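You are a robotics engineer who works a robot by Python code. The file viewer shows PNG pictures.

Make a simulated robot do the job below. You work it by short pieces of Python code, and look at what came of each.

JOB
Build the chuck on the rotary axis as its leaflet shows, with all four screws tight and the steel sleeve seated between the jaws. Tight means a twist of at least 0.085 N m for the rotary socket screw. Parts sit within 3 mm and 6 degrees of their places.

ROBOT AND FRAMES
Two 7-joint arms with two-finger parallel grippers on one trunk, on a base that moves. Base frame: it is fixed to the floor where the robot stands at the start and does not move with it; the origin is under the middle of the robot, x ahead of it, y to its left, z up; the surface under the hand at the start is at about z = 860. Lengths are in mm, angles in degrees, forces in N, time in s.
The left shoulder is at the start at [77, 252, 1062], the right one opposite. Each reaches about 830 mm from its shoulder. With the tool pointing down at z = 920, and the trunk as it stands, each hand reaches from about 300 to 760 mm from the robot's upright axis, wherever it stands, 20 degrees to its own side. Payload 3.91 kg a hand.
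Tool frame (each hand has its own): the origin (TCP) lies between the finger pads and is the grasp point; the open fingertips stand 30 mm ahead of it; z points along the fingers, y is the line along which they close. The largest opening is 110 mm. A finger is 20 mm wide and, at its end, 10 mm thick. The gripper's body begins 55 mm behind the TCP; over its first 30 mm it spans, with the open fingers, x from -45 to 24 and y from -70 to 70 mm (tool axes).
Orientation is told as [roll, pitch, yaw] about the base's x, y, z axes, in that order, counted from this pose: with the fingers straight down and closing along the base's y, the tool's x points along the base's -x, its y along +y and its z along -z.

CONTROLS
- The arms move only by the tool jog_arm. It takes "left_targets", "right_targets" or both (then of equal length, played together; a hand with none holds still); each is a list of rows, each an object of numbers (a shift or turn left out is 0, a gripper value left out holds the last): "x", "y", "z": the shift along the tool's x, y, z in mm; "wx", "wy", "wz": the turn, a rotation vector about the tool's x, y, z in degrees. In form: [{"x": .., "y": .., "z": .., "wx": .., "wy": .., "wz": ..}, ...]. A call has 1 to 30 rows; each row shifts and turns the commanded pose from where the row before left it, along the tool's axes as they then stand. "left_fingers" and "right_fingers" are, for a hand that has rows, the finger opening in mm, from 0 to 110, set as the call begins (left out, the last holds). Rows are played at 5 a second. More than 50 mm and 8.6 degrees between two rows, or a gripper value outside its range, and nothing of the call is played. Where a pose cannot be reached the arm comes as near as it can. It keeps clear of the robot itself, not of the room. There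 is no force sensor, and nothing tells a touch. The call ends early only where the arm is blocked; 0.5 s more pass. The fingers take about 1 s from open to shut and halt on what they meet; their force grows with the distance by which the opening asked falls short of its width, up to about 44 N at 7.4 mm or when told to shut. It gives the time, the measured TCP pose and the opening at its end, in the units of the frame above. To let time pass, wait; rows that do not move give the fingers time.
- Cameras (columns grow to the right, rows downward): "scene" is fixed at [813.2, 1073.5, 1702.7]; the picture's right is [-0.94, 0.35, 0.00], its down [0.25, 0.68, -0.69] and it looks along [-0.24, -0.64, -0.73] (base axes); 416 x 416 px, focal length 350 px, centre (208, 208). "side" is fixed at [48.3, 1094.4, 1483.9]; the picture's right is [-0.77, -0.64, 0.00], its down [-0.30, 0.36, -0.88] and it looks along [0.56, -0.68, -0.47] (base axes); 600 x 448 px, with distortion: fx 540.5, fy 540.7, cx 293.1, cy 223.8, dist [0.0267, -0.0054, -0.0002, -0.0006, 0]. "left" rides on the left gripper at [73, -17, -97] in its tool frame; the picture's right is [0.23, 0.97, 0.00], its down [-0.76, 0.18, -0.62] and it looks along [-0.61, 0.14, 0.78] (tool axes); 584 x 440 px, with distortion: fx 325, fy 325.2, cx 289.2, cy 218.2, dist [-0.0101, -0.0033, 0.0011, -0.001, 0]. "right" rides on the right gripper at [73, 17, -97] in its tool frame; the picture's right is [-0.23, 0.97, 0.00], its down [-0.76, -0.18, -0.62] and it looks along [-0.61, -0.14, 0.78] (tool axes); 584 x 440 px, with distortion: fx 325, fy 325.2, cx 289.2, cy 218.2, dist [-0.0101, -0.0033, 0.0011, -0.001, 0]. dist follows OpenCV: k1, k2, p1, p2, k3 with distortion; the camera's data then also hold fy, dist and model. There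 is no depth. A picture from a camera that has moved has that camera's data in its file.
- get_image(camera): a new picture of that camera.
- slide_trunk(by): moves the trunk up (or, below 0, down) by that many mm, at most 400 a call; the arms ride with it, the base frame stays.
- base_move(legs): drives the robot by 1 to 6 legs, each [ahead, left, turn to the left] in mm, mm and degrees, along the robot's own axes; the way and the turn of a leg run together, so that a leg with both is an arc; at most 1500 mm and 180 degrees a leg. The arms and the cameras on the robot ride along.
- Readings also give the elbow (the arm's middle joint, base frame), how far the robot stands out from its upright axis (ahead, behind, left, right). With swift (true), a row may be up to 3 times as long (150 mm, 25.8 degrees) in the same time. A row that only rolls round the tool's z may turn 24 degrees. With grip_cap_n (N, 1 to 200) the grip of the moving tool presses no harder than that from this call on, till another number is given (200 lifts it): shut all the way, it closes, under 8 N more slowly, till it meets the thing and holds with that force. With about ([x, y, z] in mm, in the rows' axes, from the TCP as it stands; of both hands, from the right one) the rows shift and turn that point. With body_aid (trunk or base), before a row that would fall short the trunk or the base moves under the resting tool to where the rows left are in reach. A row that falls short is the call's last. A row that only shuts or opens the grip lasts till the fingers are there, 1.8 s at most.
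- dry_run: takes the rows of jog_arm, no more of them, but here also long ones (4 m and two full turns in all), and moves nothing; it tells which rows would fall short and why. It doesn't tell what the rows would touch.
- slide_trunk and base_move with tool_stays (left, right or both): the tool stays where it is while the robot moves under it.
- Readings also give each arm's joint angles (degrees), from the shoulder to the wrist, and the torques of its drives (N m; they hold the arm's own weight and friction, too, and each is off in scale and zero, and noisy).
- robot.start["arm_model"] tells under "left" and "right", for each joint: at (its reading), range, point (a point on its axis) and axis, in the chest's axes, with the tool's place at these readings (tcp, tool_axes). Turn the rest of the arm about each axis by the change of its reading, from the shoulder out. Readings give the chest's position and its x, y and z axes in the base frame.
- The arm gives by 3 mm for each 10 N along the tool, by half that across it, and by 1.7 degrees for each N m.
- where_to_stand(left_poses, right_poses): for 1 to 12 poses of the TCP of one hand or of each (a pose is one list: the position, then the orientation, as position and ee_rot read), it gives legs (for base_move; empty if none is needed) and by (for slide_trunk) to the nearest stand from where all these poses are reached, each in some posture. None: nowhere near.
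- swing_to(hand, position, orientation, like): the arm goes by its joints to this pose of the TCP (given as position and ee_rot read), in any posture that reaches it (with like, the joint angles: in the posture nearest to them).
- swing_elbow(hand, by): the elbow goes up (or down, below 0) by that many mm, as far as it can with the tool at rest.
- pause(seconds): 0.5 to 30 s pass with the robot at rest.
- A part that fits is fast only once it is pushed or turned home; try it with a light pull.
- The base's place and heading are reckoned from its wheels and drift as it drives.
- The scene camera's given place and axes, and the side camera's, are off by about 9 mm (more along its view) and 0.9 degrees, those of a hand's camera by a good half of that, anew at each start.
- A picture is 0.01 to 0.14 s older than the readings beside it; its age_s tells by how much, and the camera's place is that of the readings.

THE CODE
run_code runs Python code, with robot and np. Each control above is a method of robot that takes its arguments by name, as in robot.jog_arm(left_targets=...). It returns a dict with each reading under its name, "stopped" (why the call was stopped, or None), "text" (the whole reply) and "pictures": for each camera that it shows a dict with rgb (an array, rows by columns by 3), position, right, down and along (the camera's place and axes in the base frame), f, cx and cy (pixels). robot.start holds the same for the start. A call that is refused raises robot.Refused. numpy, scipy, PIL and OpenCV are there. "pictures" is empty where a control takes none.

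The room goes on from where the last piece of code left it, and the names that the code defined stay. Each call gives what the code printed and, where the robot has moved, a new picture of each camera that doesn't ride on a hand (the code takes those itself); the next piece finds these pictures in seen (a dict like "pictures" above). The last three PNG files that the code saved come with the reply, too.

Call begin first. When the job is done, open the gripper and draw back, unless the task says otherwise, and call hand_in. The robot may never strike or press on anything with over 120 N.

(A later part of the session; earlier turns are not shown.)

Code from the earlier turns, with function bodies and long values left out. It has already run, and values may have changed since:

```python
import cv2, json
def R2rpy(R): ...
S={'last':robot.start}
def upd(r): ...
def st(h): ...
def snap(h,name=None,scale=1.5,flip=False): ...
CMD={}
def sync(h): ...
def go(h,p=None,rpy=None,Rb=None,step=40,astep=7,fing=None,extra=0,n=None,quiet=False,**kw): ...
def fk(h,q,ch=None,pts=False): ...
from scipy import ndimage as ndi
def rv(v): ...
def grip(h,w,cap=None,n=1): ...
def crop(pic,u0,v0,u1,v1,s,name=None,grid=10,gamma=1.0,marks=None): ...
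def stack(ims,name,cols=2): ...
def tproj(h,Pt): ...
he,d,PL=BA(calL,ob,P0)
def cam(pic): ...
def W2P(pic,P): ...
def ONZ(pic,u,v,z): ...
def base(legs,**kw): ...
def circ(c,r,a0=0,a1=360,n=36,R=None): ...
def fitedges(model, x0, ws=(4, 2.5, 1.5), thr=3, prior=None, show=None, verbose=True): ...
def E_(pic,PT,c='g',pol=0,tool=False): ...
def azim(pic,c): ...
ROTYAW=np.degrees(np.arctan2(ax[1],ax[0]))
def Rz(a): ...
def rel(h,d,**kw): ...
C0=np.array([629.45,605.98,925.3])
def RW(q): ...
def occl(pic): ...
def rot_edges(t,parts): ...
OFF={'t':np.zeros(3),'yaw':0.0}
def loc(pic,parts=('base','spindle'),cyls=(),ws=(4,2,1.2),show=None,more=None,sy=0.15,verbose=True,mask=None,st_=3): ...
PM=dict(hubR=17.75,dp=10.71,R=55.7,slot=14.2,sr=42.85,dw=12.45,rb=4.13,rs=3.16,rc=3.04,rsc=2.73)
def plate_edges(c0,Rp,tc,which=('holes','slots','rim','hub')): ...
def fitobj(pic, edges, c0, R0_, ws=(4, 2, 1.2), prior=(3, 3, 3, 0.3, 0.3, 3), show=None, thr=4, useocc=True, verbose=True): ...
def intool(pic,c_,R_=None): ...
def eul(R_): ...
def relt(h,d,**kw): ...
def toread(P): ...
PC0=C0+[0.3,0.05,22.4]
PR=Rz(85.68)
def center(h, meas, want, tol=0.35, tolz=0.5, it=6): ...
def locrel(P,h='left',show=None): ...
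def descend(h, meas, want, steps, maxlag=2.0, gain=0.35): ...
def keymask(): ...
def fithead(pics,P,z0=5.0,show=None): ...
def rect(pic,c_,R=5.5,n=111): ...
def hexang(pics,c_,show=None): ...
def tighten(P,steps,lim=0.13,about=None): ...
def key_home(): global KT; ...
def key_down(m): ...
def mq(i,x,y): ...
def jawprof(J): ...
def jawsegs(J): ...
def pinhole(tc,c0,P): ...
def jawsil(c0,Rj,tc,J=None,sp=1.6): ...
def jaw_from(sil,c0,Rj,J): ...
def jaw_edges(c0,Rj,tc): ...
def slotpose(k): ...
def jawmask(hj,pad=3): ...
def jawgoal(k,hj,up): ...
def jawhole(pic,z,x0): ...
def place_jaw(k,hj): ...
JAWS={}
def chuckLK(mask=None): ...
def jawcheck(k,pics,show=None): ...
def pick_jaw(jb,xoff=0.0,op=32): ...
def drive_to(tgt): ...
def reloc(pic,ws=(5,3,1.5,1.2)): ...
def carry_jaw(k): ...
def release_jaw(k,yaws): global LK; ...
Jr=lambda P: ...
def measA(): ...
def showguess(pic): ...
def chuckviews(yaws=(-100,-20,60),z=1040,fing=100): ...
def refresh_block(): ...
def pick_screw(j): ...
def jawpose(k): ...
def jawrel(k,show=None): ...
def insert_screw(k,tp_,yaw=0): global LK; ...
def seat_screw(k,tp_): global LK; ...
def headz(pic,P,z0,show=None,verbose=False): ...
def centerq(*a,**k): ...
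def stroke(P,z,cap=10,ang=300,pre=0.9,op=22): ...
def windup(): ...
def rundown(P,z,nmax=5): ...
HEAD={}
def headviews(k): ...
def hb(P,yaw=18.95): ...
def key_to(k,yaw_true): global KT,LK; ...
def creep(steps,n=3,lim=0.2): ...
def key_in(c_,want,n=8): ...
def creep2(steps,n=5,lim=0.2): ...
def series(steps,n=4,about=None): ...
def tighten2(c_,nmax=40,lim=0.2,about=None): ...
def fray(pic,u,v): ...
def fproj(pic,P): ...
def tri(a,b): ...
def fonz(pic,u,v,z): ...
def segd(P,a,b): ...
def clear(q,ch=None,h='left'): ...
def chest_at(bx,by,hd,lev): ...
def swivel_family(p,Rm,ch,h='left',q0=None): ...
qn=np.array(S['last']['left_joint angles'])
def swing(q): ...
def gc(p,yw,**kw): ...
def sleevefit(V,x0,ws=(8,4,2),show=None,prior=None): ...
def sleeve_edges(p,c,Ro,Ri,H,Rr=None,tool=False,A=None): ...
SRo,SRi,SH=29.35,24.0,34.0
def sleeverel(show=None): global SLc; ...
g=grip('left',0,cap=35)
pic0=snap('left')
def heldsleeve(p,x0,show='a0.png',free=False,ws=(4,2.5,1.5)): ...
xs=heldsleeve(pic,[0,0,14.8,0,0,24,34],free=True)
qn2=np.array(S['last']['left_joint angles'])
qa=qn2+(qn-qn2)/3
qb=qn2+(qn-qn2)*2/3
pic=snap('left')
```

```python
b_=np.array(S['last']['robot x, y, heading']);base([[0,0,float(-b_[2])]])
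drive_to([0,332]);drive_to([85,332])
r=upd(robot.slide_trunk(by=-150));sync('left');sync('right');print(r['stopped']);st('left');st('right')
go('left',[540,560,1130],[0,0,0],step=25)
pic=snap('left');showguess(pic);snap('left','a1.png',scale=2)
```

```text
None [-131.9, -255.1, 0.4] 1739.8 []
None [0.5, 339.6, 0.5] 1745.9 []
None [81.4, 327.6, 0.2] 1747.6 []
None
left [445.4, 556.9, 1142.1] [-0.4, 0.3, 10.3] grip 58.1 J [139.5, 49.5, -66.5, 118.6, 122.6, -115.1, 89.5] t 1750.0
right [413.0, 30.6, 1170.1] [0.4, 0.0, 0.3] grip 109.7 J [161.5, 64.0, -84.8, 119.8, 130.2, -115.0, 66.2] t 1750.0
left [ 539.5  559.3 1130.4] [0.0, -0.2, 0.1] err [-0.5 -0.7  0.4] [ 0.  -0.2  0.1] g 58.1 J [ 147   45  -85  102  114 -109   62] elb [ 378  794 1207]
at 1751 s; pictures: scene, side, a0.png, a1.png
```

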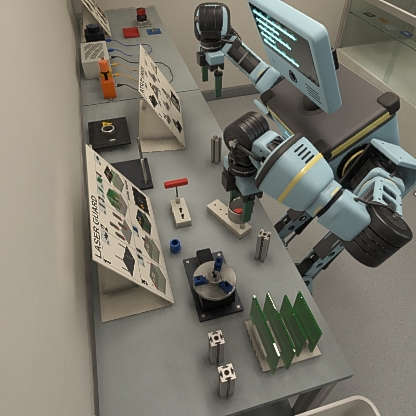

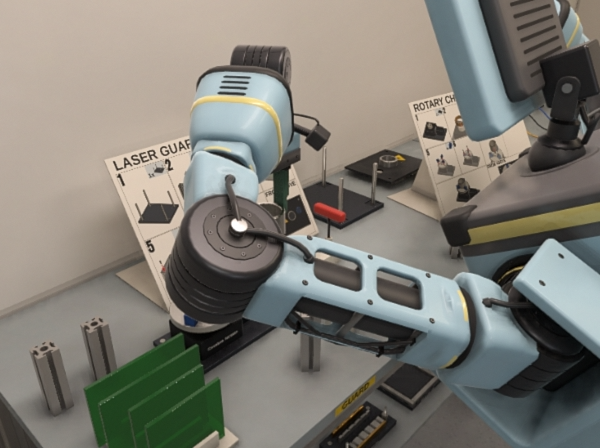

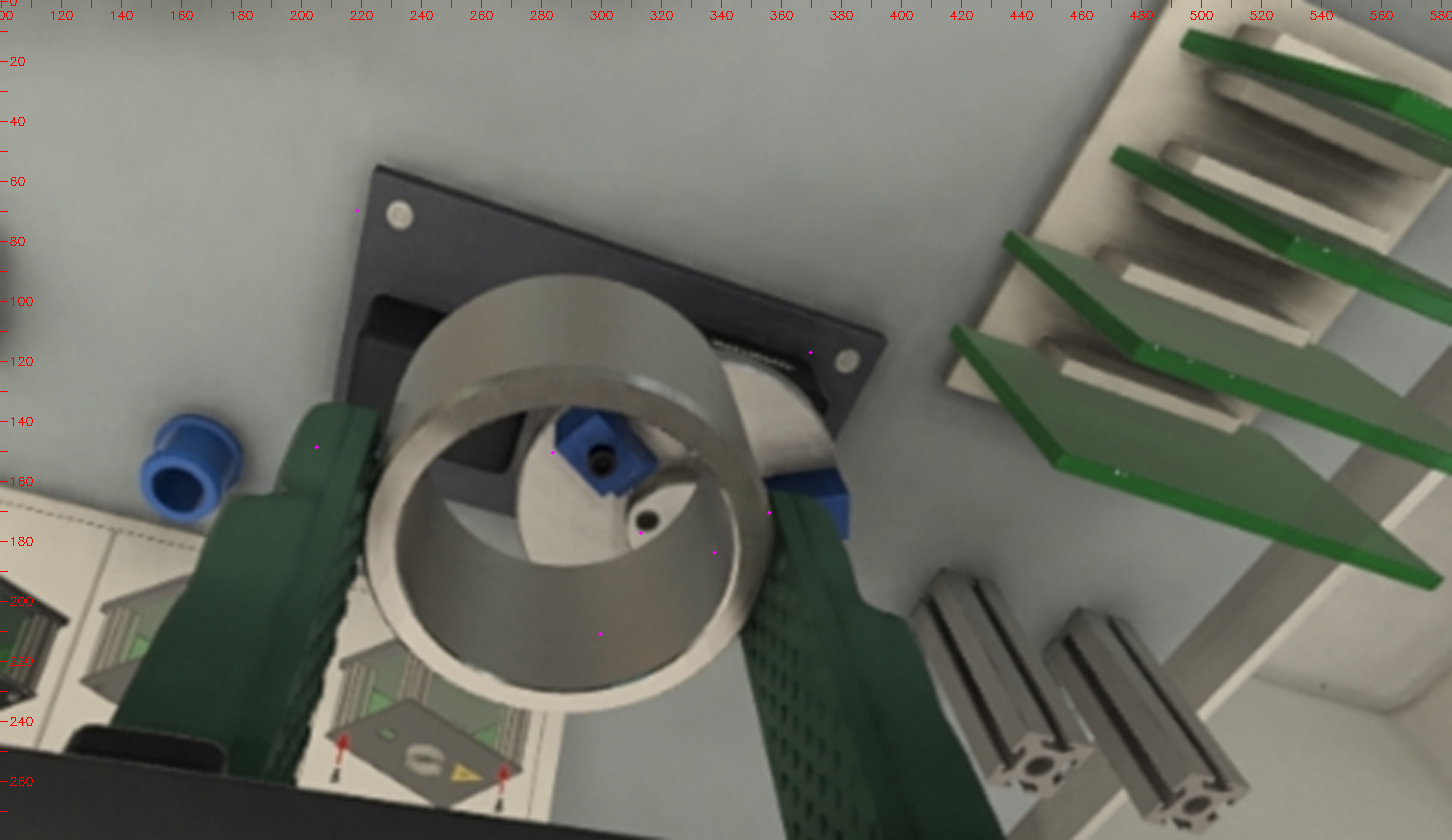

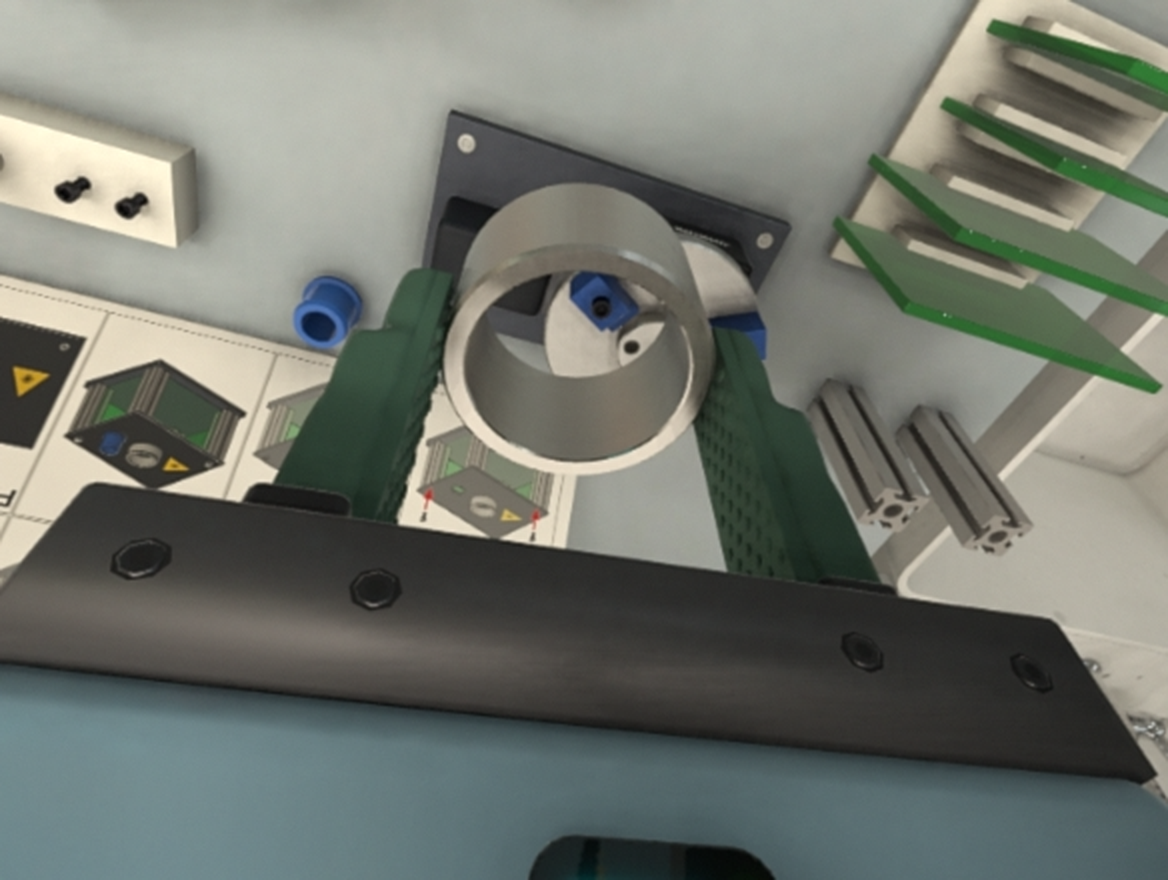

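```python
print({k:(PL[k],W2P(pic,PL[k])[0].round(1)) for k in('B1','B2','B3','B4')})
ks=[min(('B1','B2','B3','B4'),key=lambda k:np.linalg.norm(W2P(pic,PL[k])[0]-uv)) for uv in ([218.7,69.7],[369.7,117])]
R_=[ONZ(pic,*uv,PL[k][2]) for k,uv in zip(ks,([232.7,71.2],[381.8,119.8]))];Wp=[PL[k] for k in ks];print(ks,R_,Wp)
a_=lambda d:np.degrees(np.arctan2(d[1],d[0]))
OFF['yaw']=a_(Wp[1]-Wp[0])-a_(R_[1]-R_[0]);Q=Rz(OFF['yaw'])
OFF['t']=np.mean(Wp,0)-(C0+Q@(np.mean(R_,0)-C0));print(OFF)
SH=36.0;SRi=24.2;STOP=np.array([-0.18,0.13,14.6])
def sleevemask():
    m=np.zeros((440,584),np.uint8)
    top=tproj('left',circ(STOP,SRo+0.3,n=48)[0]);bot=tproj('left',circ(STOP+[0,0,37],SRo+0.3,n=48)[0])
    cv2.fillConvexPoly(m,cv2.convexHull(np.round(np.vstack([top,bot])).astype(np.int32)),1)
    a=np.zeros_like(m);b=np.zeros_like(m)
    cv2.fillConvexPoly(a,np.round(tproj('left',circ(STOP,SRi,n=48)[0])).astype(np.int32),1)
    cv2.fillConvexPoly(b,np.round(tproj('left',circ(STOP+[0,0,36.5],SRi,n=48)[0])).astype(np.int32),1)
    return ndi.binary_dilation((m>0)&~((a>0)&(b>0)),iterations=2)
LK=chuckLK(sleevemask())
reloc(pic);x=loc(pic,show='a0.png',**LK)
```

```text
{'B1': (array([681.7 , 660.08, 869.72]), array([337.7, 183.7])), 'B2': (array([585.97, 667.19, 869.75]), array([369.7, 117. ])), 'B3': (array([668.31, 485.01, 870.15]), array([205.1, 148.5])), 'B4': (array([572.71, 492.97, 870.94]), array([218.6,  69.7]))}
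['B4', 'B2'] [array([570.92, 507.51, 870.94]), array([585.96, 682.18, 869.75])] [array([572.71, 492.97, 870.94]), array([585.97, 667.19, 869.75])]
{'t': array([  0.79, -14.26,   0.  ]), 'yaw': np.float64(0.5705542231559662)}
fit [-1.56 -0.8   1.58  0.    0.01  0.83] n 10 med 0.15 inl 0.8
{'t': array([ -1.47, -13.76,   1.58]), 'yaw': np.float64(1.405127548670935)}
fit [-0.12 -0.14  0.22  0.01  0.02  0.02] n 10 med 0.21 inl 0.8
at 1751 s; pictures: a0.png
```

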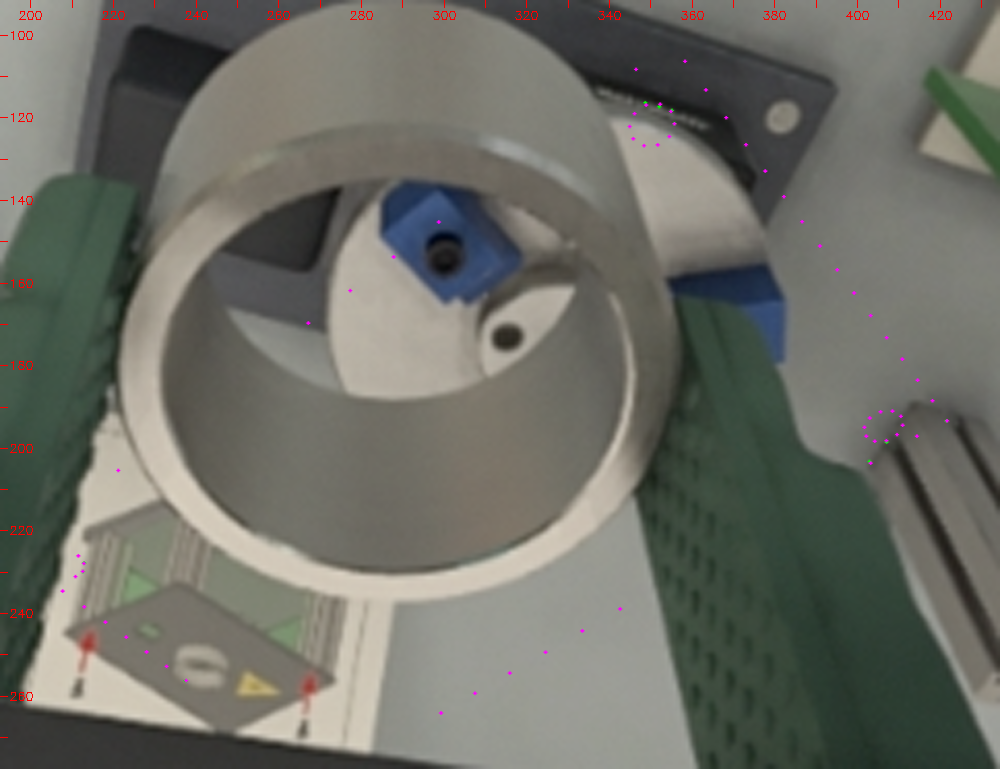

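```python
RR=Rz(ROTYAW)
print(RW([57.78,47.93,-55.16]),PL['B2'],RW([-117.66,-47.93,-55.16]),PL['B3'])
po=HEAD[2][2][2];uv=W2P(po,np.vstack([P for (P,T),_,_ in rot_edges(cam(po)[0],('base',))]));crop(po,0,0,584,300,2,'a1.png',marks=uv)
OFF['yaw']=0.57;OFF['t']=np.array([0.79,-14.26,0.])
pic=snap('left');reloc(pic);x=loc(pic,show='a0.png',**LK)
```

```text
[586.05 667.24 870.14] [585.97 667.19 869.75] [668.29 485.02 870.14] [668.31 485.01 870.15]
fit [ 0.1  -0.58 -0.01  0.07  0.01 -0.1 ] n 66 med 0.07 inl 1.0
{'t': array([  0.97, -14.99,  -0.01]), 'yaw': np.float64(0.46886408999747836)}
fit [-0.05  0.12  0.05  0.04 -0.    0.  ] n 67 med 0.07 inl 1.0
at 1751 s; pictures: a1.png, a0.png
```

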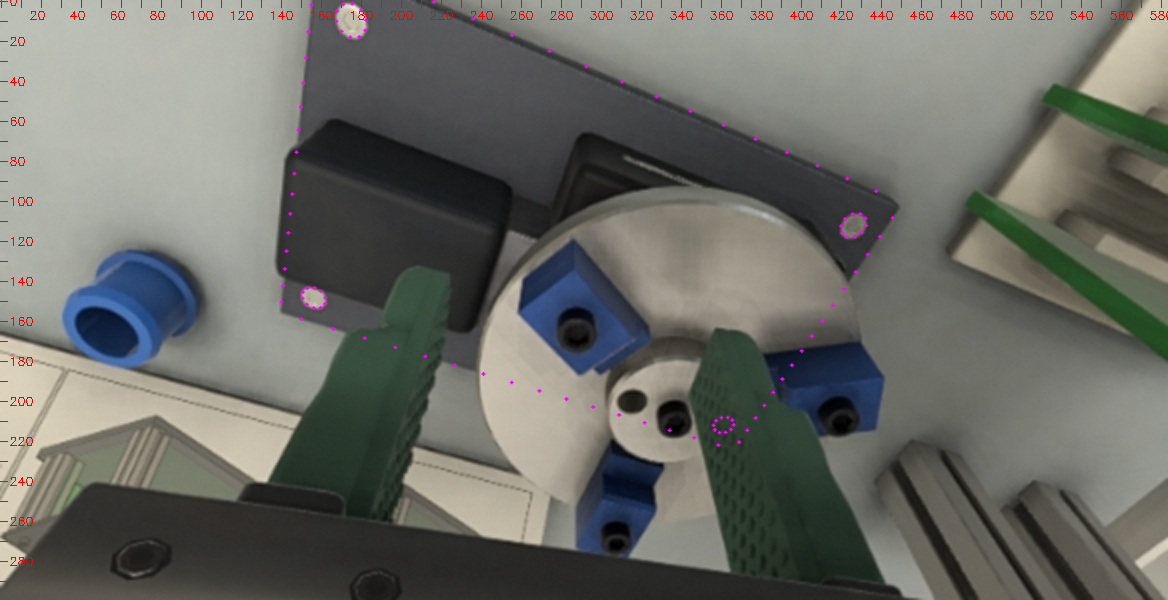

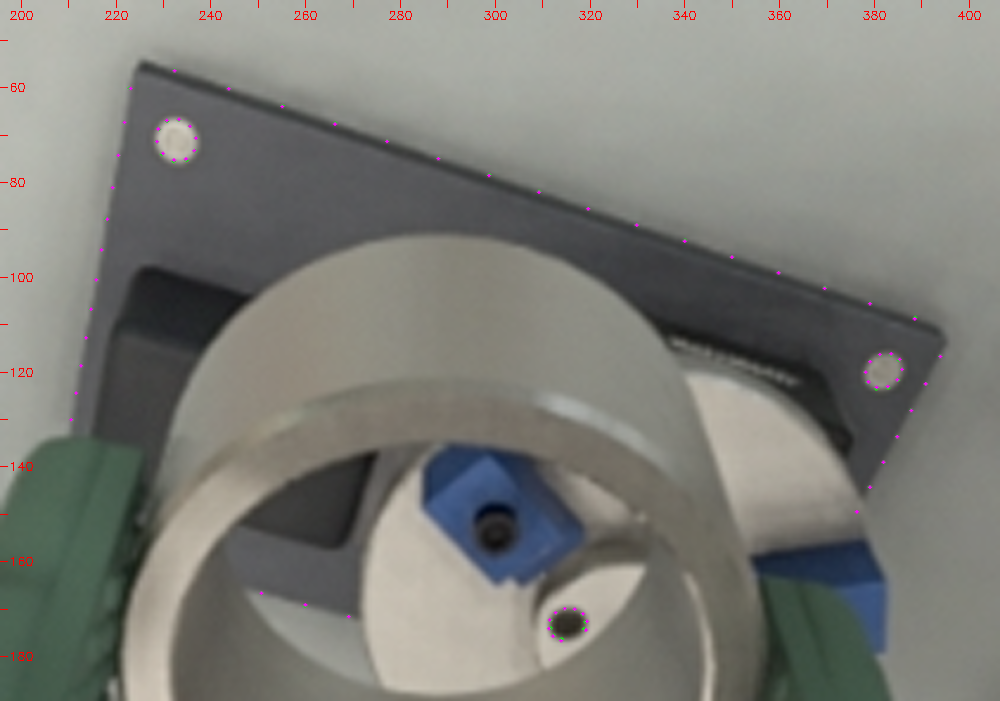

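```python
for k in range(3): print(k,np.round(JAWS[k],2),np.round(slotpose(k)[1].T@(HEAD[k][0]-slotpose(k)[0]),2))
U=[slotpose(k)[1][:,0] for k in range(3)]
SC=PC0+sum(JAWS[k][0]*U[k] for k in range(3))*2/3;SC[2]=slotpose(0)[0][2]-0.15;print('centre',SC,PC0,'room',30.15+np.mean([JAWS[k][0] for k in range(3)])-SRo)
SB=np.array([-0.45,0.2,50.6])
p=toread(SC+[0,0,SB[2]])
go('left',[p[0],p[1],1075],[0,0,-4.5],step=20)
pic=snap('left');reloc(pic)
p=toread(SC+[0,0,SB[2]])
go('left',p+[0,0,14],[0,0,-4.5],step=12)
pic,m=locrel(SC,show='a0.png');print(m,R2rpy(pic['true'][1]))
def heldsleeve2(p,x0,show=None,Ro=SRo):
    def m(x):
        Rr=np.diag([1,-1,-1.]);c0=np.array(x[:3]);Ri,H=x[3],x[4];c1=c0-Rr[:,2]*H;A=13;ch_=0.6
        return [E_(p,circ(c0-Rr[:,2]*ch_,Ro,A-45,A+45,12,Rr),'g',-1,1),E_(p,circ(c0,Ro-ch_,A+125,A+235,14,Rr),'g',-1,1),
                E_(p,circ(c0-Rr[:,2]*ch_,Ri,A+95,A+265,20,Rr),'g',1,1),
                E_(p,circ(c1+Rr[:,2]*ch_,Ro,A-60,A+60,16,Rr),'g',0,1),E_(p,circ(c1+Rr[:,2]*ch_,Ri,A+115,A+245,16,Rr),'g',0,1)]
    return fitedges(m,x0,show=show,ws=(2.5,1.5))
crop(pic,170,40,410,270,4.5,'a1.png',marks=tproj('left',np.vstack([circ(SB,SRo,-70,90,12,np.diag([1,-1,-1.]))[0],circ(SB,SRi,130,260,12,np.diag([1,-1,-1.]))[0]])))
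```

```text
0 [ 0.28 -0.17 -0.32 -0.23  0.19  0.24] [-0.04  0.01  5.64]
1 [-0.05 -0.04 -0.42 -0.25  0.34 -0.49] [-0.06  0.    5.52]
2 [-0.49  0.27 -0.36  0.16 -0.01 -0.1 ] [ 0.07 -0.11  5.49]
centre [630.14 606.26 955.5 ] [629.75 606.03 947.7 ] room 0.7147942761220953
left [ 631.   621.7 1075.1] [0.2, -0.1, -4.4] err [1.71 0.45 0.1 ] [ 0.19 -0.12  0.1 ] g 58.1 J [ 140   45  -91   86  103 -104   38] elb [ 392  798 1182]
fit [-1.14  0.72 -0.36 -0.04  0.39 -0.03] n 54 med 0.08 inl 1.0
{'t': array([ -0.18, -14.27,  -0.36]), 'yaw': np.float64(0.4359674400275381)}
left [ 632.   620.1 1019.2] [0.2, -0.1, -4.4] err [ 1.57 -0.43 -1.26] [ 0.19 -0.12  0.1 ] g 58.1 J [136  47 -93  90 100 -98  39] elb [ 390  804 1157]
[ 0.68  0.08 64.34] [ 0.17 -0.08 -3.94]
at 1755 s; pictures: scene, side, a0.png, a1.png
```

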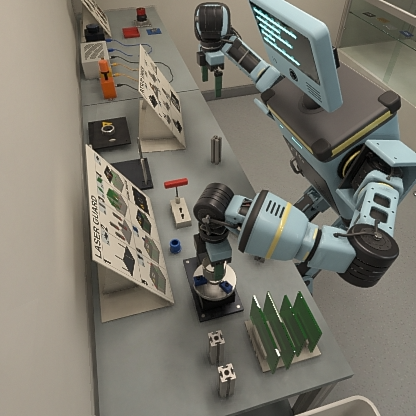

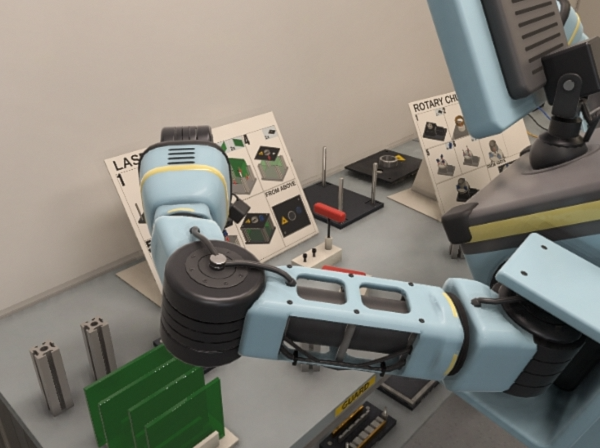

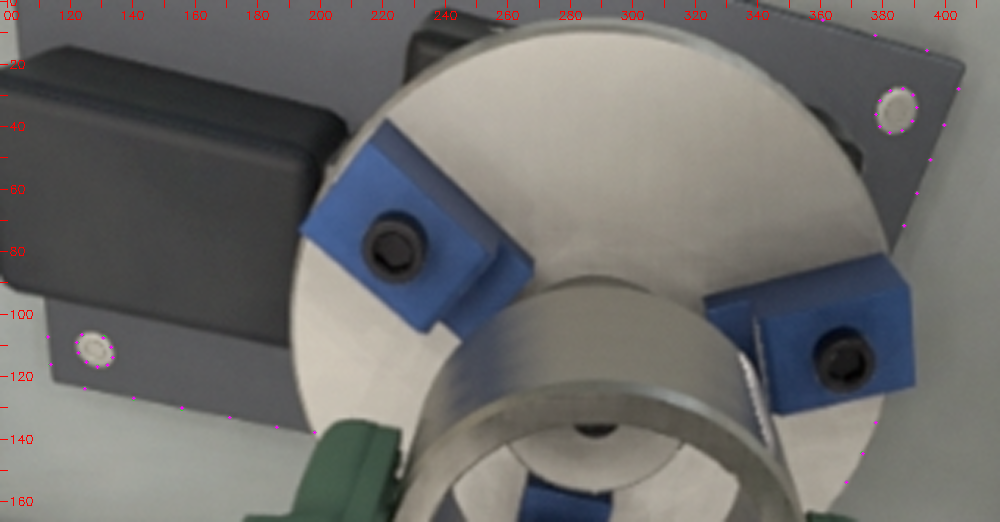

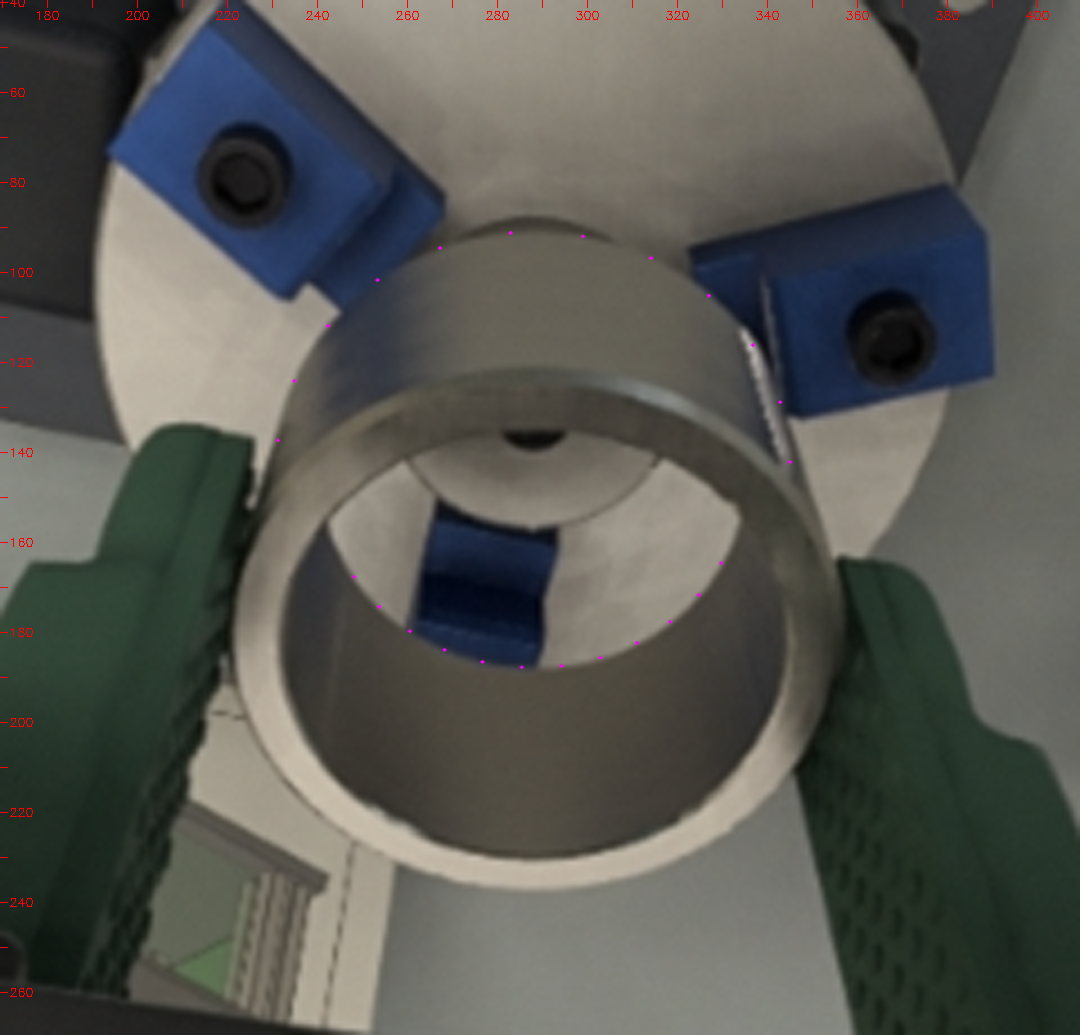

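```python
def top_edges(c0,R0_,tc):
    L=[]
    for k in (1,2):
        cj,Rj=jawpose(k);L+=jaw_edges(cj,Rj,tc)
        h_=HEAD[k][0];A_=np.degrees(np.arctan2(tc[1]-h_[1],tc[0]-h_[0]))
        L.append((circ(h_-[0,0,0.35],4.7,A_+95,A_+265,12),'b',1))
    return L
def seatrel(show=None,verbose=False):
    pic=snap('left');loc(pic,verbose=False,**LK);pic['occ']=occl(pic)|LK['mask']
    c2,R2=fitobj(pic,top_edges,SC,np.eye(3),prior=(1,1,1,.05,.05,.2),ws=(2.5,1.5),thr=8,verbose=verbose,show=show)
    pic['dsc']=c2-SC
    return pic,intool(pic,c2)
pic,m=seatrel('a0.png',True);print(m)
pic,m=center('left',seatrel,SB+[0,0,2.5],tol=0.28,tolz=0.7,it=8);print(pic['dsc'])
crop(pic,170,40,410,270,4.5,'a1.png',gamma=0.7)
```

```text
fit [-0.89 -0.42  1.55 -0.02 -0.07 -1.06] n 127 med 0.25 inl 0.84
[ 1.57 -0.39 62.76]
  m [ 1.56 -0.4  62.79]
  m [-1.05  0.52 52.49]
  m [-0.18  0.17 53.02]
[-0.78 -0.38  1.36]
at 1756 s; pictures: scene, side, a0.png, a1.png
```

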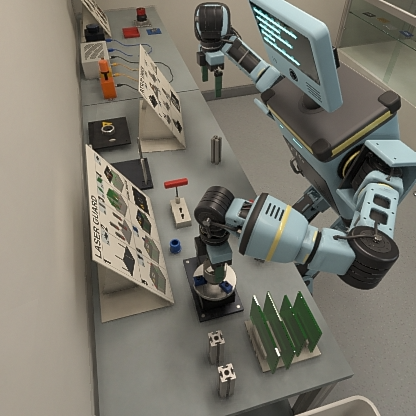

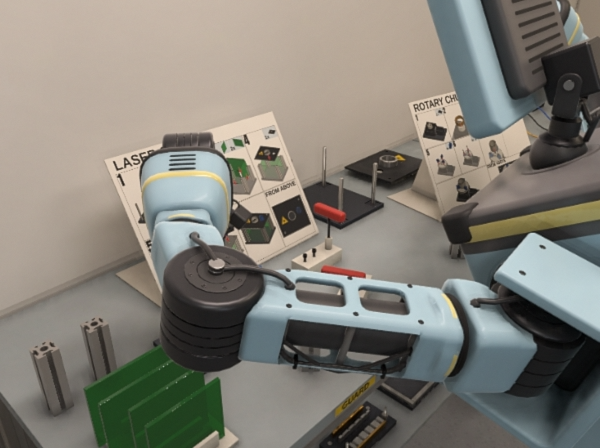

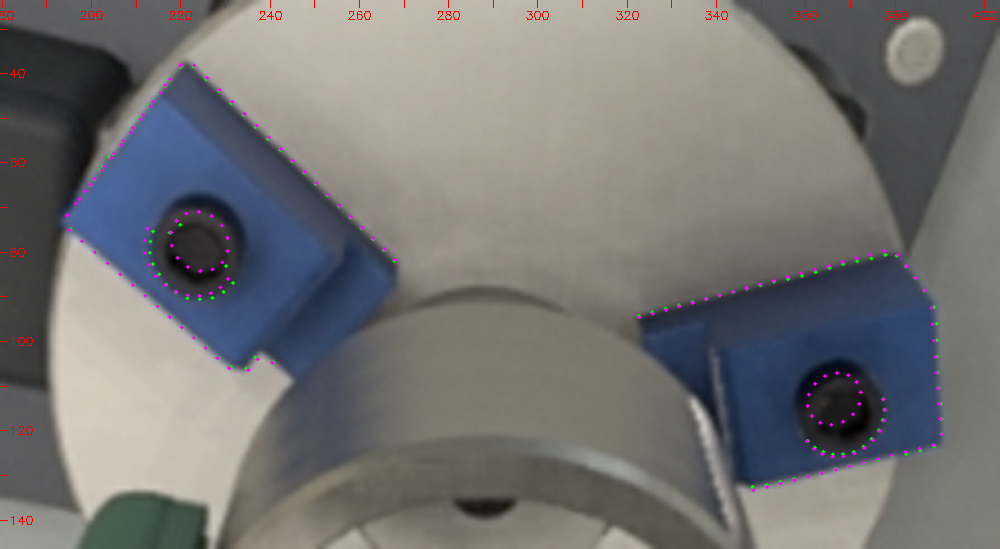

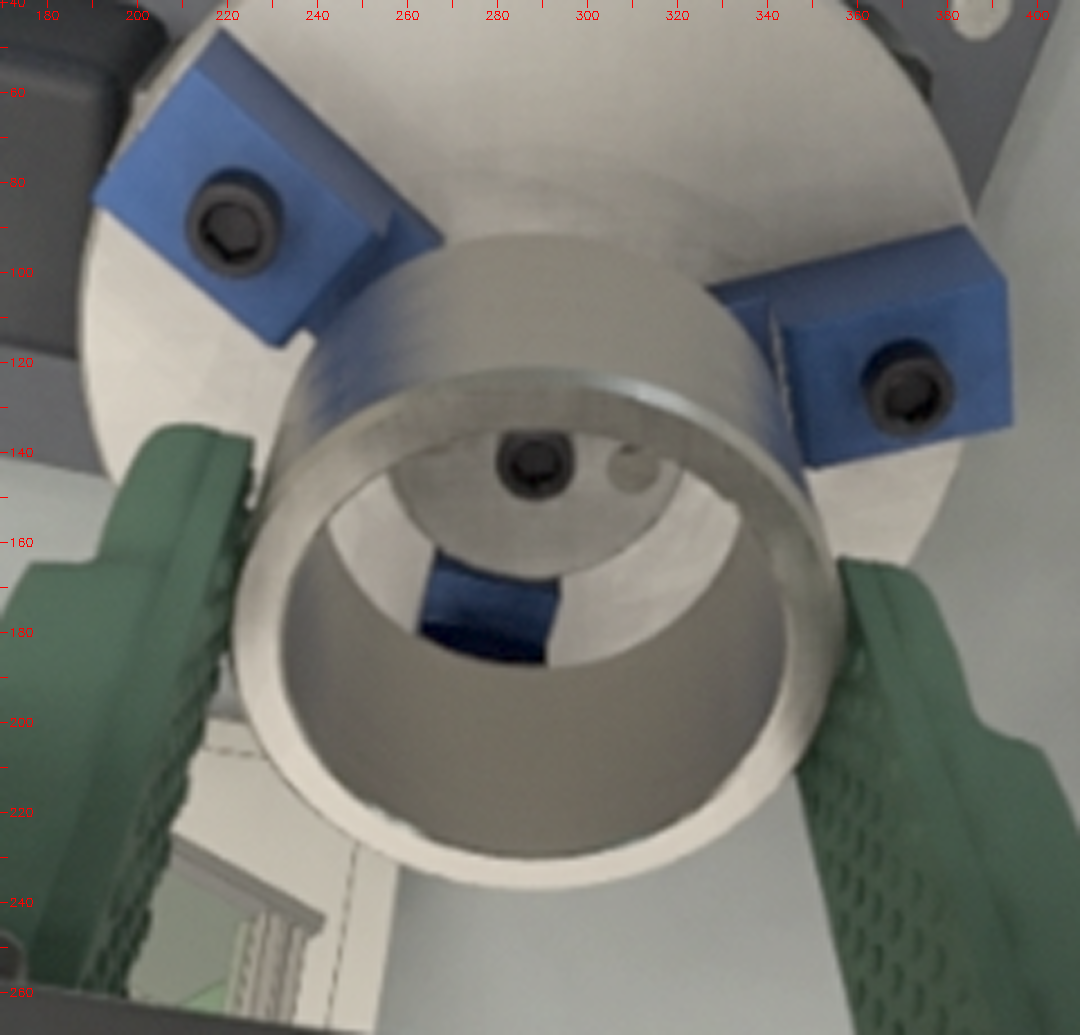

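```python
print(PM)
def top2(c0,R0_,tc):
    L=[]
    for k in (1,2,3):
        h_=HEAD[k][0].copy();h_[2]-=0.2 if k<3 else 0;A_=np.degrees(np.arctan2(tc[1]-h_[1],tc[0]-h_[0]))
        L.append((circ(h_-[0,0,0.35],4.7,A_+95,A_+265,12),'b',1))
        if k<3: L.append((circ(h_-[0,0,5.6],4.9,A_-70,A_+70,10),'b',1))
    A_=np.degrees(np.arctan2(tc[1]-PC0[1],tc[0]-PC0[0]))
    return L+plate_edges(PC0,PR,tc,('rim',))
pic=snap('left');x=loc(pic,**LK);print(intool(pic,SC));pic['occ']=occl(pic)|LK['mask']
c2,R2=fitobj(pic,top2,PC0,np.eye(3),prior=(1,1,1,.05,.05,1),ws=(2.5,1.5),thr=6,show='a0.png')
print('axis at jaw top',intool(pic,c2+[0,0,SC[2]-PC0[2]]))
for k in (1,2):
    cs,Rs=slotpose(k);cs=c2+R2@(cs-PC0);Rs=R2@Rs
    cj,Rj=fitobj(pic,jaw_edges,cs+Rs@JAWS[k][:3],Rs,prior=(1,1,.05,.05,.05,1),ws=(2,1.2),thr=8,verbose=False);print(k,Rs.T@(cj-cs),eul(Rs.T@Rj))
```

```text
{'hubR': 17.75, 'dp': 10.71, 'R': 55.7, 'slot': 14.2, 'sr': 42.85, 'dw': 12.45, 'rb': 4.13, 'rs': 3.16, 'rc': 3.04, 'rsc': 2.73}
fit [-0.49  0.5   0.57 -0.04  0.01  0.01] n 47 med 0.09 inl 0.98
[-0.92  0.57 54.36]
fit [-0.06  0.15  0.09 -0.02  0.01 -0.81] n 56 med 0.13 inl 0.96
axis at jaw top [-0.49  0.46 54.27]
1 [ 0.17 -0.06 -0.42] [-0.    0.   -2.17]
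2 [ 0.35  0.21 -0.36] [ 0.01  0.01 -0.13]
at 1756 s; pictures: a0.png
```

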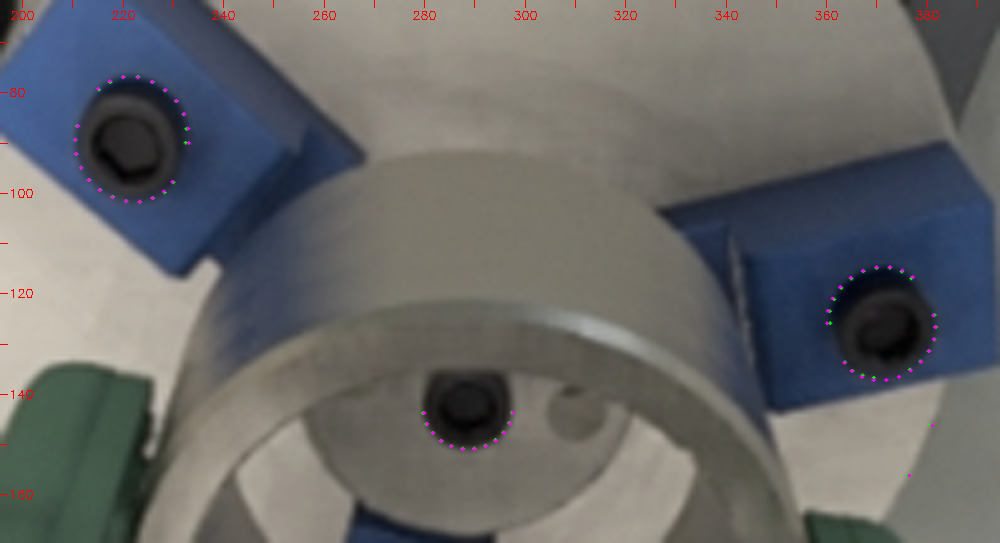

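```python
SC=np.array([PC0[0],PC0[1]+0.1,955.5])
pic,m,lag=descend('left',lambda:locrel(SC),SB,[1.2,1,1,1,1,1,1],maxlag=1.9,gain=0.35)
crop(pic,170,40,410,270,4.5,'a1.png',gamma=0.7)
```

```text
xy [-0.15  0.32] depth -3.25 lag 0.65 t7 0.06 g 58.1
  xy [-1.03 -0.15] depth -2.33 lag 0.73 t7 0.08 g 58.1
  xy [-0.06 -0.69] depth -1.9 lag 1.3 t7 0.11 g 58.1
  xy [-0.03 -0.3 ] depth -0.89 lag 1.3 t7 0.08 g 58.1
  xy [ 0.18 -0.45] depth 0.09 lag 1.31 t7 0.04 g 58.1
  xy [-0.11  0.4 ] depth 0.79 lag 1.62 t7 0.07 g 58.1
  xy [0.37 0.34] depth 2.73 lag 0.67 t7 0.07 g 58.1
at 1760 s; pictures: scene, side, a1.png
```

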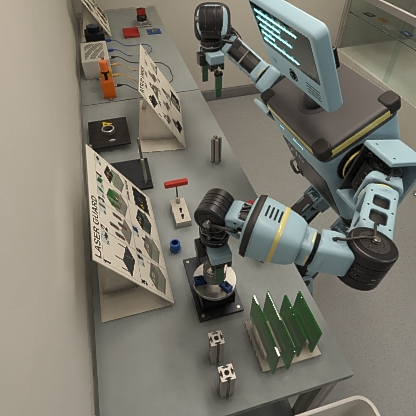

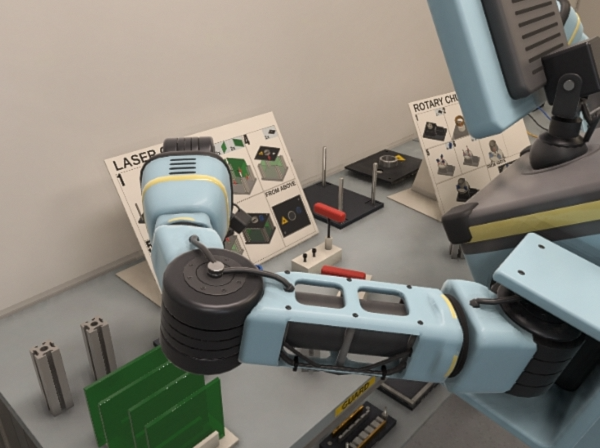

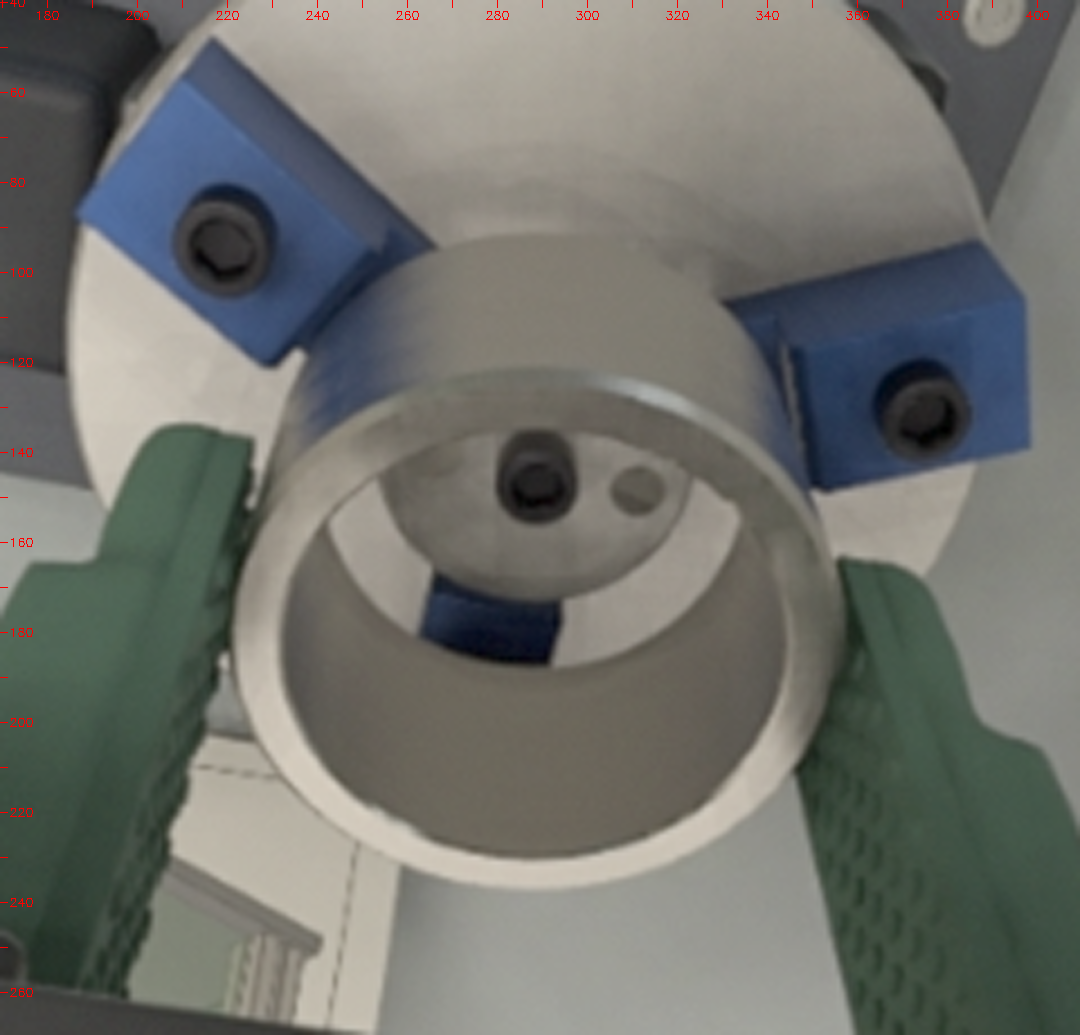

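```python
pic,m,lag=descend('left',lambda:locrel(SC),SB,[2,2,1.5,1.2,1,1,1,1,1],maxlag=1.9,gain=0.3)
crop(pic,170,40,410,270,4.5,'a1.png',gamma=0.7)
xs3=heldsleeve(pic,xs,free=True,show=None);print(xs)
```

```text
xy [0.31 0.17] depth 4.72 lag 0.01 t7 0.1 g 58.1
  xy [0.59 0.08] depth 6.7 lag 0.03 t7 0.07 g 58.1
  xy [-0.45 -0.51] depth 7.58 lag 0.65 t7 0.11 g 58.1
  xy [-0.15 -0.48] depth 8.94 lag 0.5 t7 0.09 g 58.1
  xy [ 0.01 -0.52] depth 9.89 lag 0.54 t7 0.07 g 58.1
  xy [0.38 0.88] depth 11.26 lag 0.17 t7 0.07 g 58.1
  xy [0.28 1.24] depth 12.13 lag 0.3 t7 0.04 g 58.1
  xy [-0.16  1.  ] depth 12.15 lag 1.28 t7 0.07 g 58.1
  xy [0.14 0.67] depth 12.29 lag 2.15 t7 0.09 g 58.1
fit [-0.53  0.23 15.29 -0.39 -1.23 24.98 38.84] n 72 med 0.22 inl 0.9
[-0.18  0.13 14.58 -0.26 -0.84 24.22 37.04]
at 1766 s; pictures: scene, side, a1.png
```

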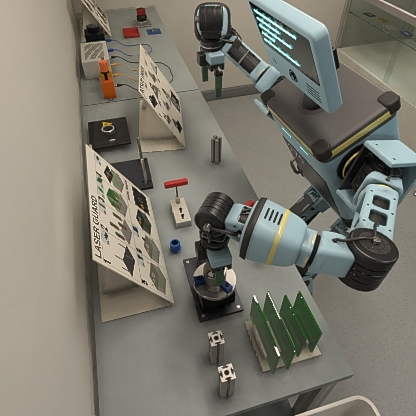

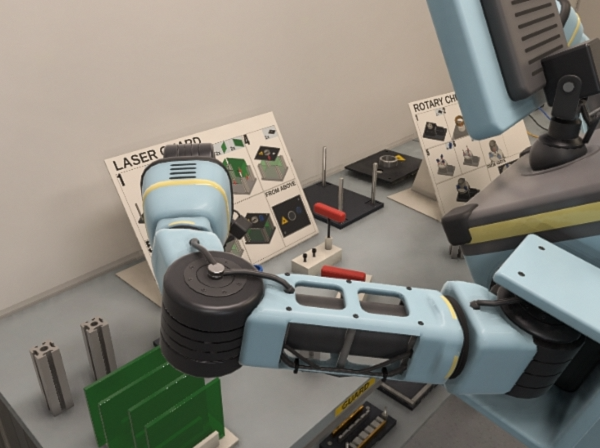

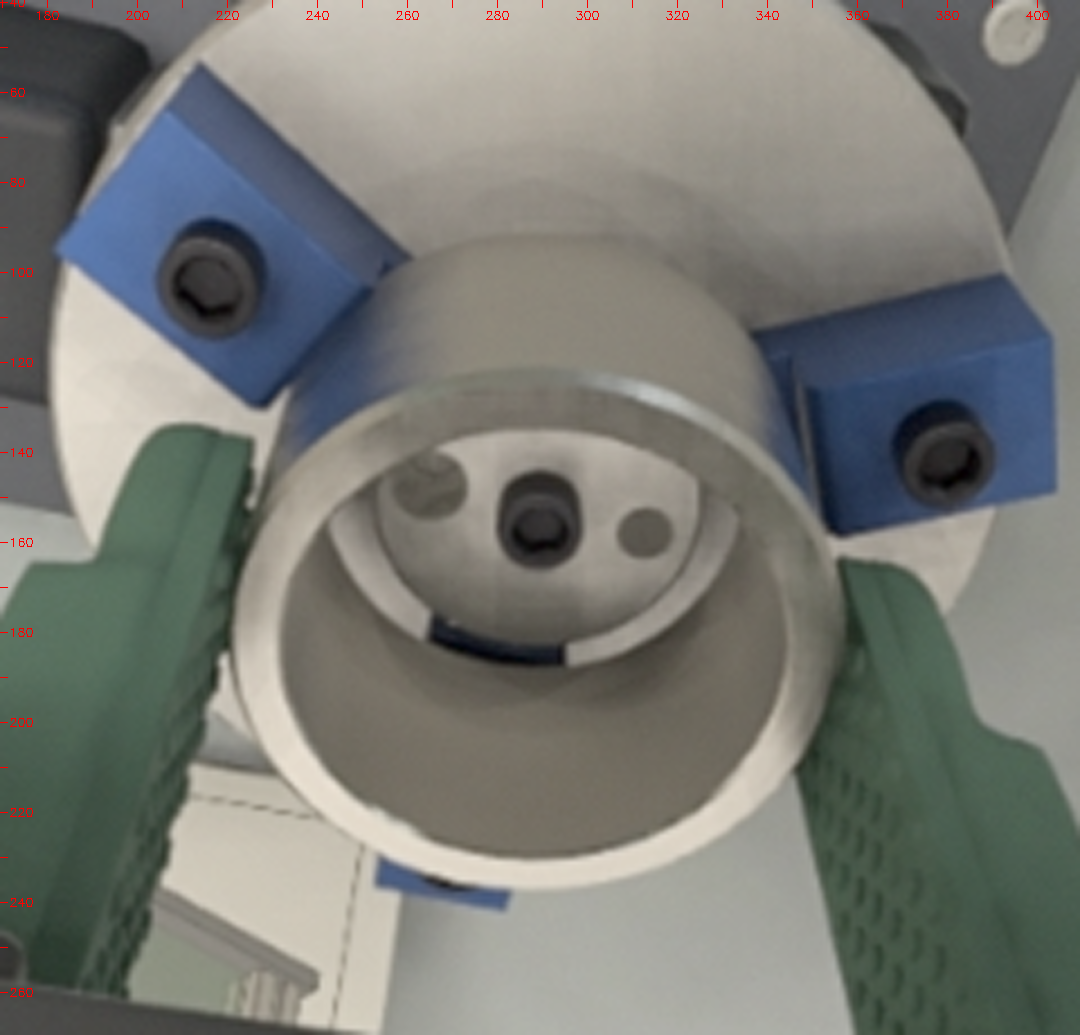

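```python
pic,m,lag=descend('left',lambda:locrel(SC),SB+[0,0.3,0],[1,1],maxlag=3,gain=0.2)
relt('left',[0,0,-3],quiet=True,step=1);pic,m=locrel(SC);print('eased',m-SB)
grip('left',64,cap=30);grip('left',80)
pic=snap('left')
rel('left',[0,0,30],step=6,quiet=True)
pic2=snap('left')
stack([crop(p,160,10,420,270,3.2,gamma=0.7) for p in (pic,pic2)],'a1.png',2);st('left')
```

```text
xy [0.15 0.37] depth 12.32 lag 0.98 t7 0.05 g 58.1
  xy [0.13 0.39] depth 12.28 lag 2.02 t7 0.02 g 58.1
eased [ -0.55   0.59 -12.2 ]
left [630.1, 619.7, 1022.3] [-0.1, -0.2, -4.5] grip 80.2 J [136.1, 47.3, -92.8, 90.5, 100.9, -98.7, 39.0] t 1770.6
at 1771 s; pictures: scene, side, a1.png
```

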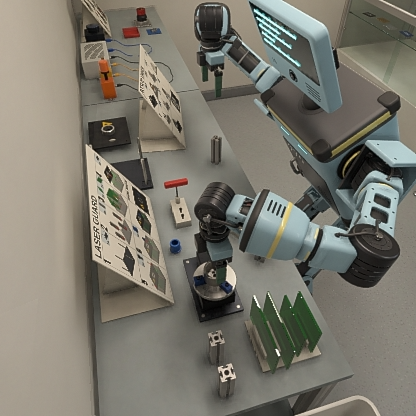

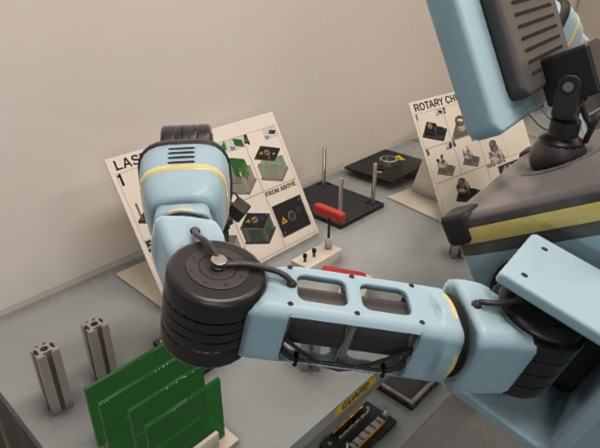

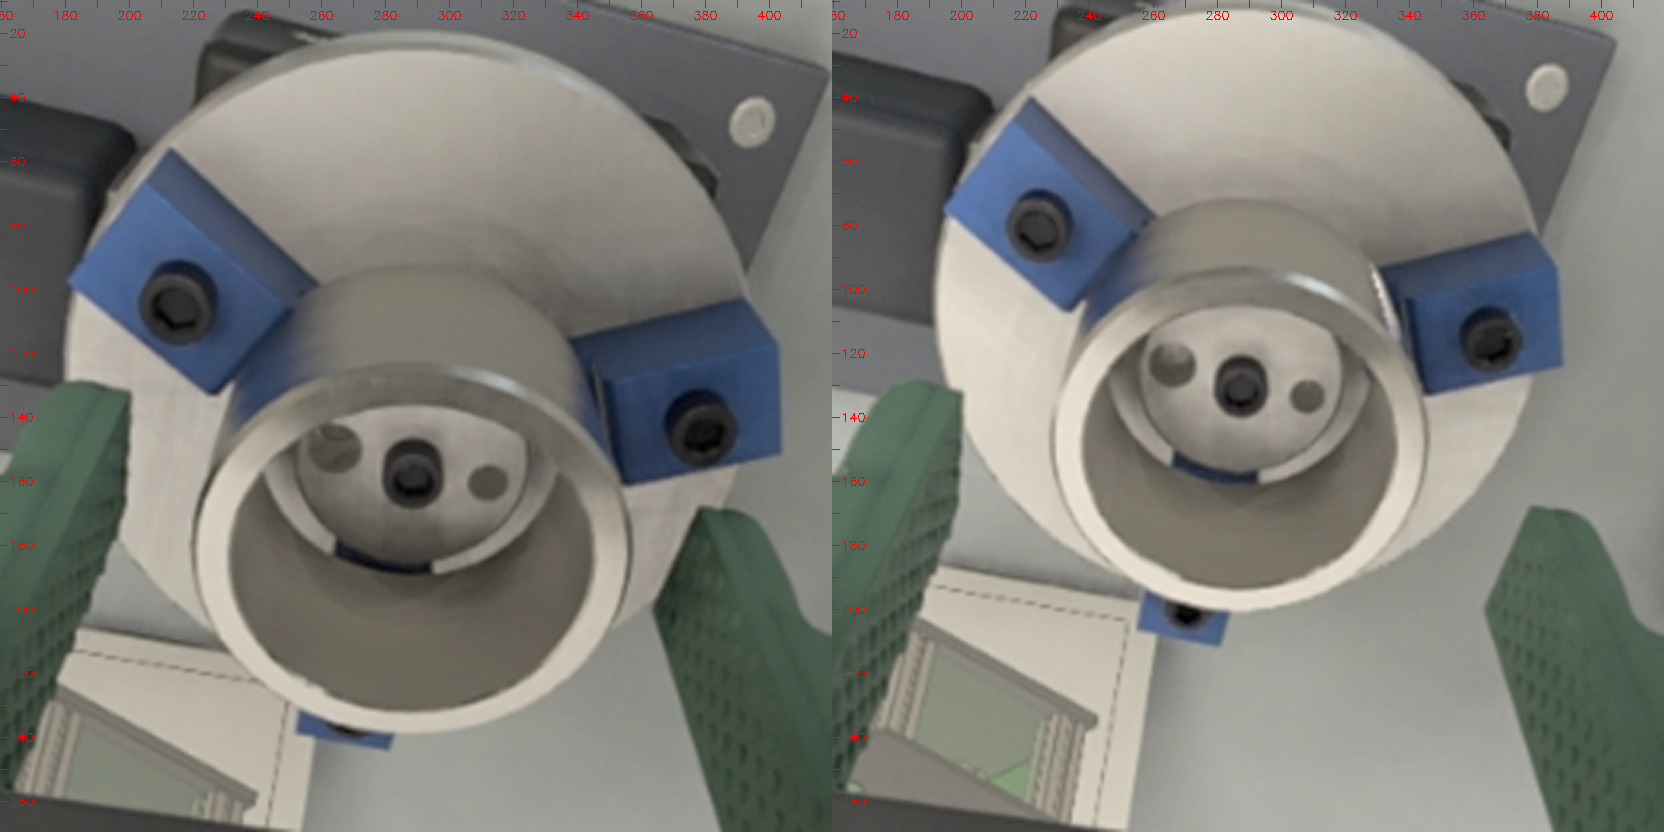

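```python
LK=chuckLK();LK['cyls']=LK['cyls']+[(PC0[:2],30.5,944,981)]
go('left',[630,620,1045],[0,0,-4.5],quiet=True,fing=110,extra=2)
VV=[]
for yw in (-4.5,60,-65,-125):
    go('left',[630,620,1045],[0,0,yw],quiet=True);p=snap('left');loc(p,verbose=False,**LK);VV.append(p)
def m(x):
    out=[];Rr=rv([x[3],x[4],0])
    for p in VV:
        A=azim(p,x[:3]);c0=np.array(x[:3])
        out+=[E_(p,circ(c0-[0,0,0.5],x[5],A+100,A+260,20,Rr),'g',1),E_(p,circ(c0-[0,0,0.5],x[5],A-40,A+40,10,Rr),'g',0),E_(p,circ(c0,x[6],A+135,A+225,12,Rr),'g',-1)]
    return out
x=fitedges(m,[PC0[0],PC0[1],979.5,0,0,24.3,28.9],ws=(3,2,1.2),show='a0.png')
print('off axis',x[:2]-PC0[:2],'top z',x[2],'tilt',x[3:5])
go('left',[630,620,1080],[0,0,-4.5],quiet=True)
go('left',[690,620,1120],[0,0,-4.5],quiet=True)
pic=snap('left');crop(pic,130,0,450,220,4,'a1.png',gamma=0.8)
```

```text
fit [628.38 605.49 980.53  -0.04  -0.04  24.02  28.03] n 150 med 0.28 inl 0.87
off axis [-1.37 -0.54] top z 980.526223426622 tilt [-0.04 -0.04]
at 1785 s; pictures: scene, side, a0.png, a1.png
```

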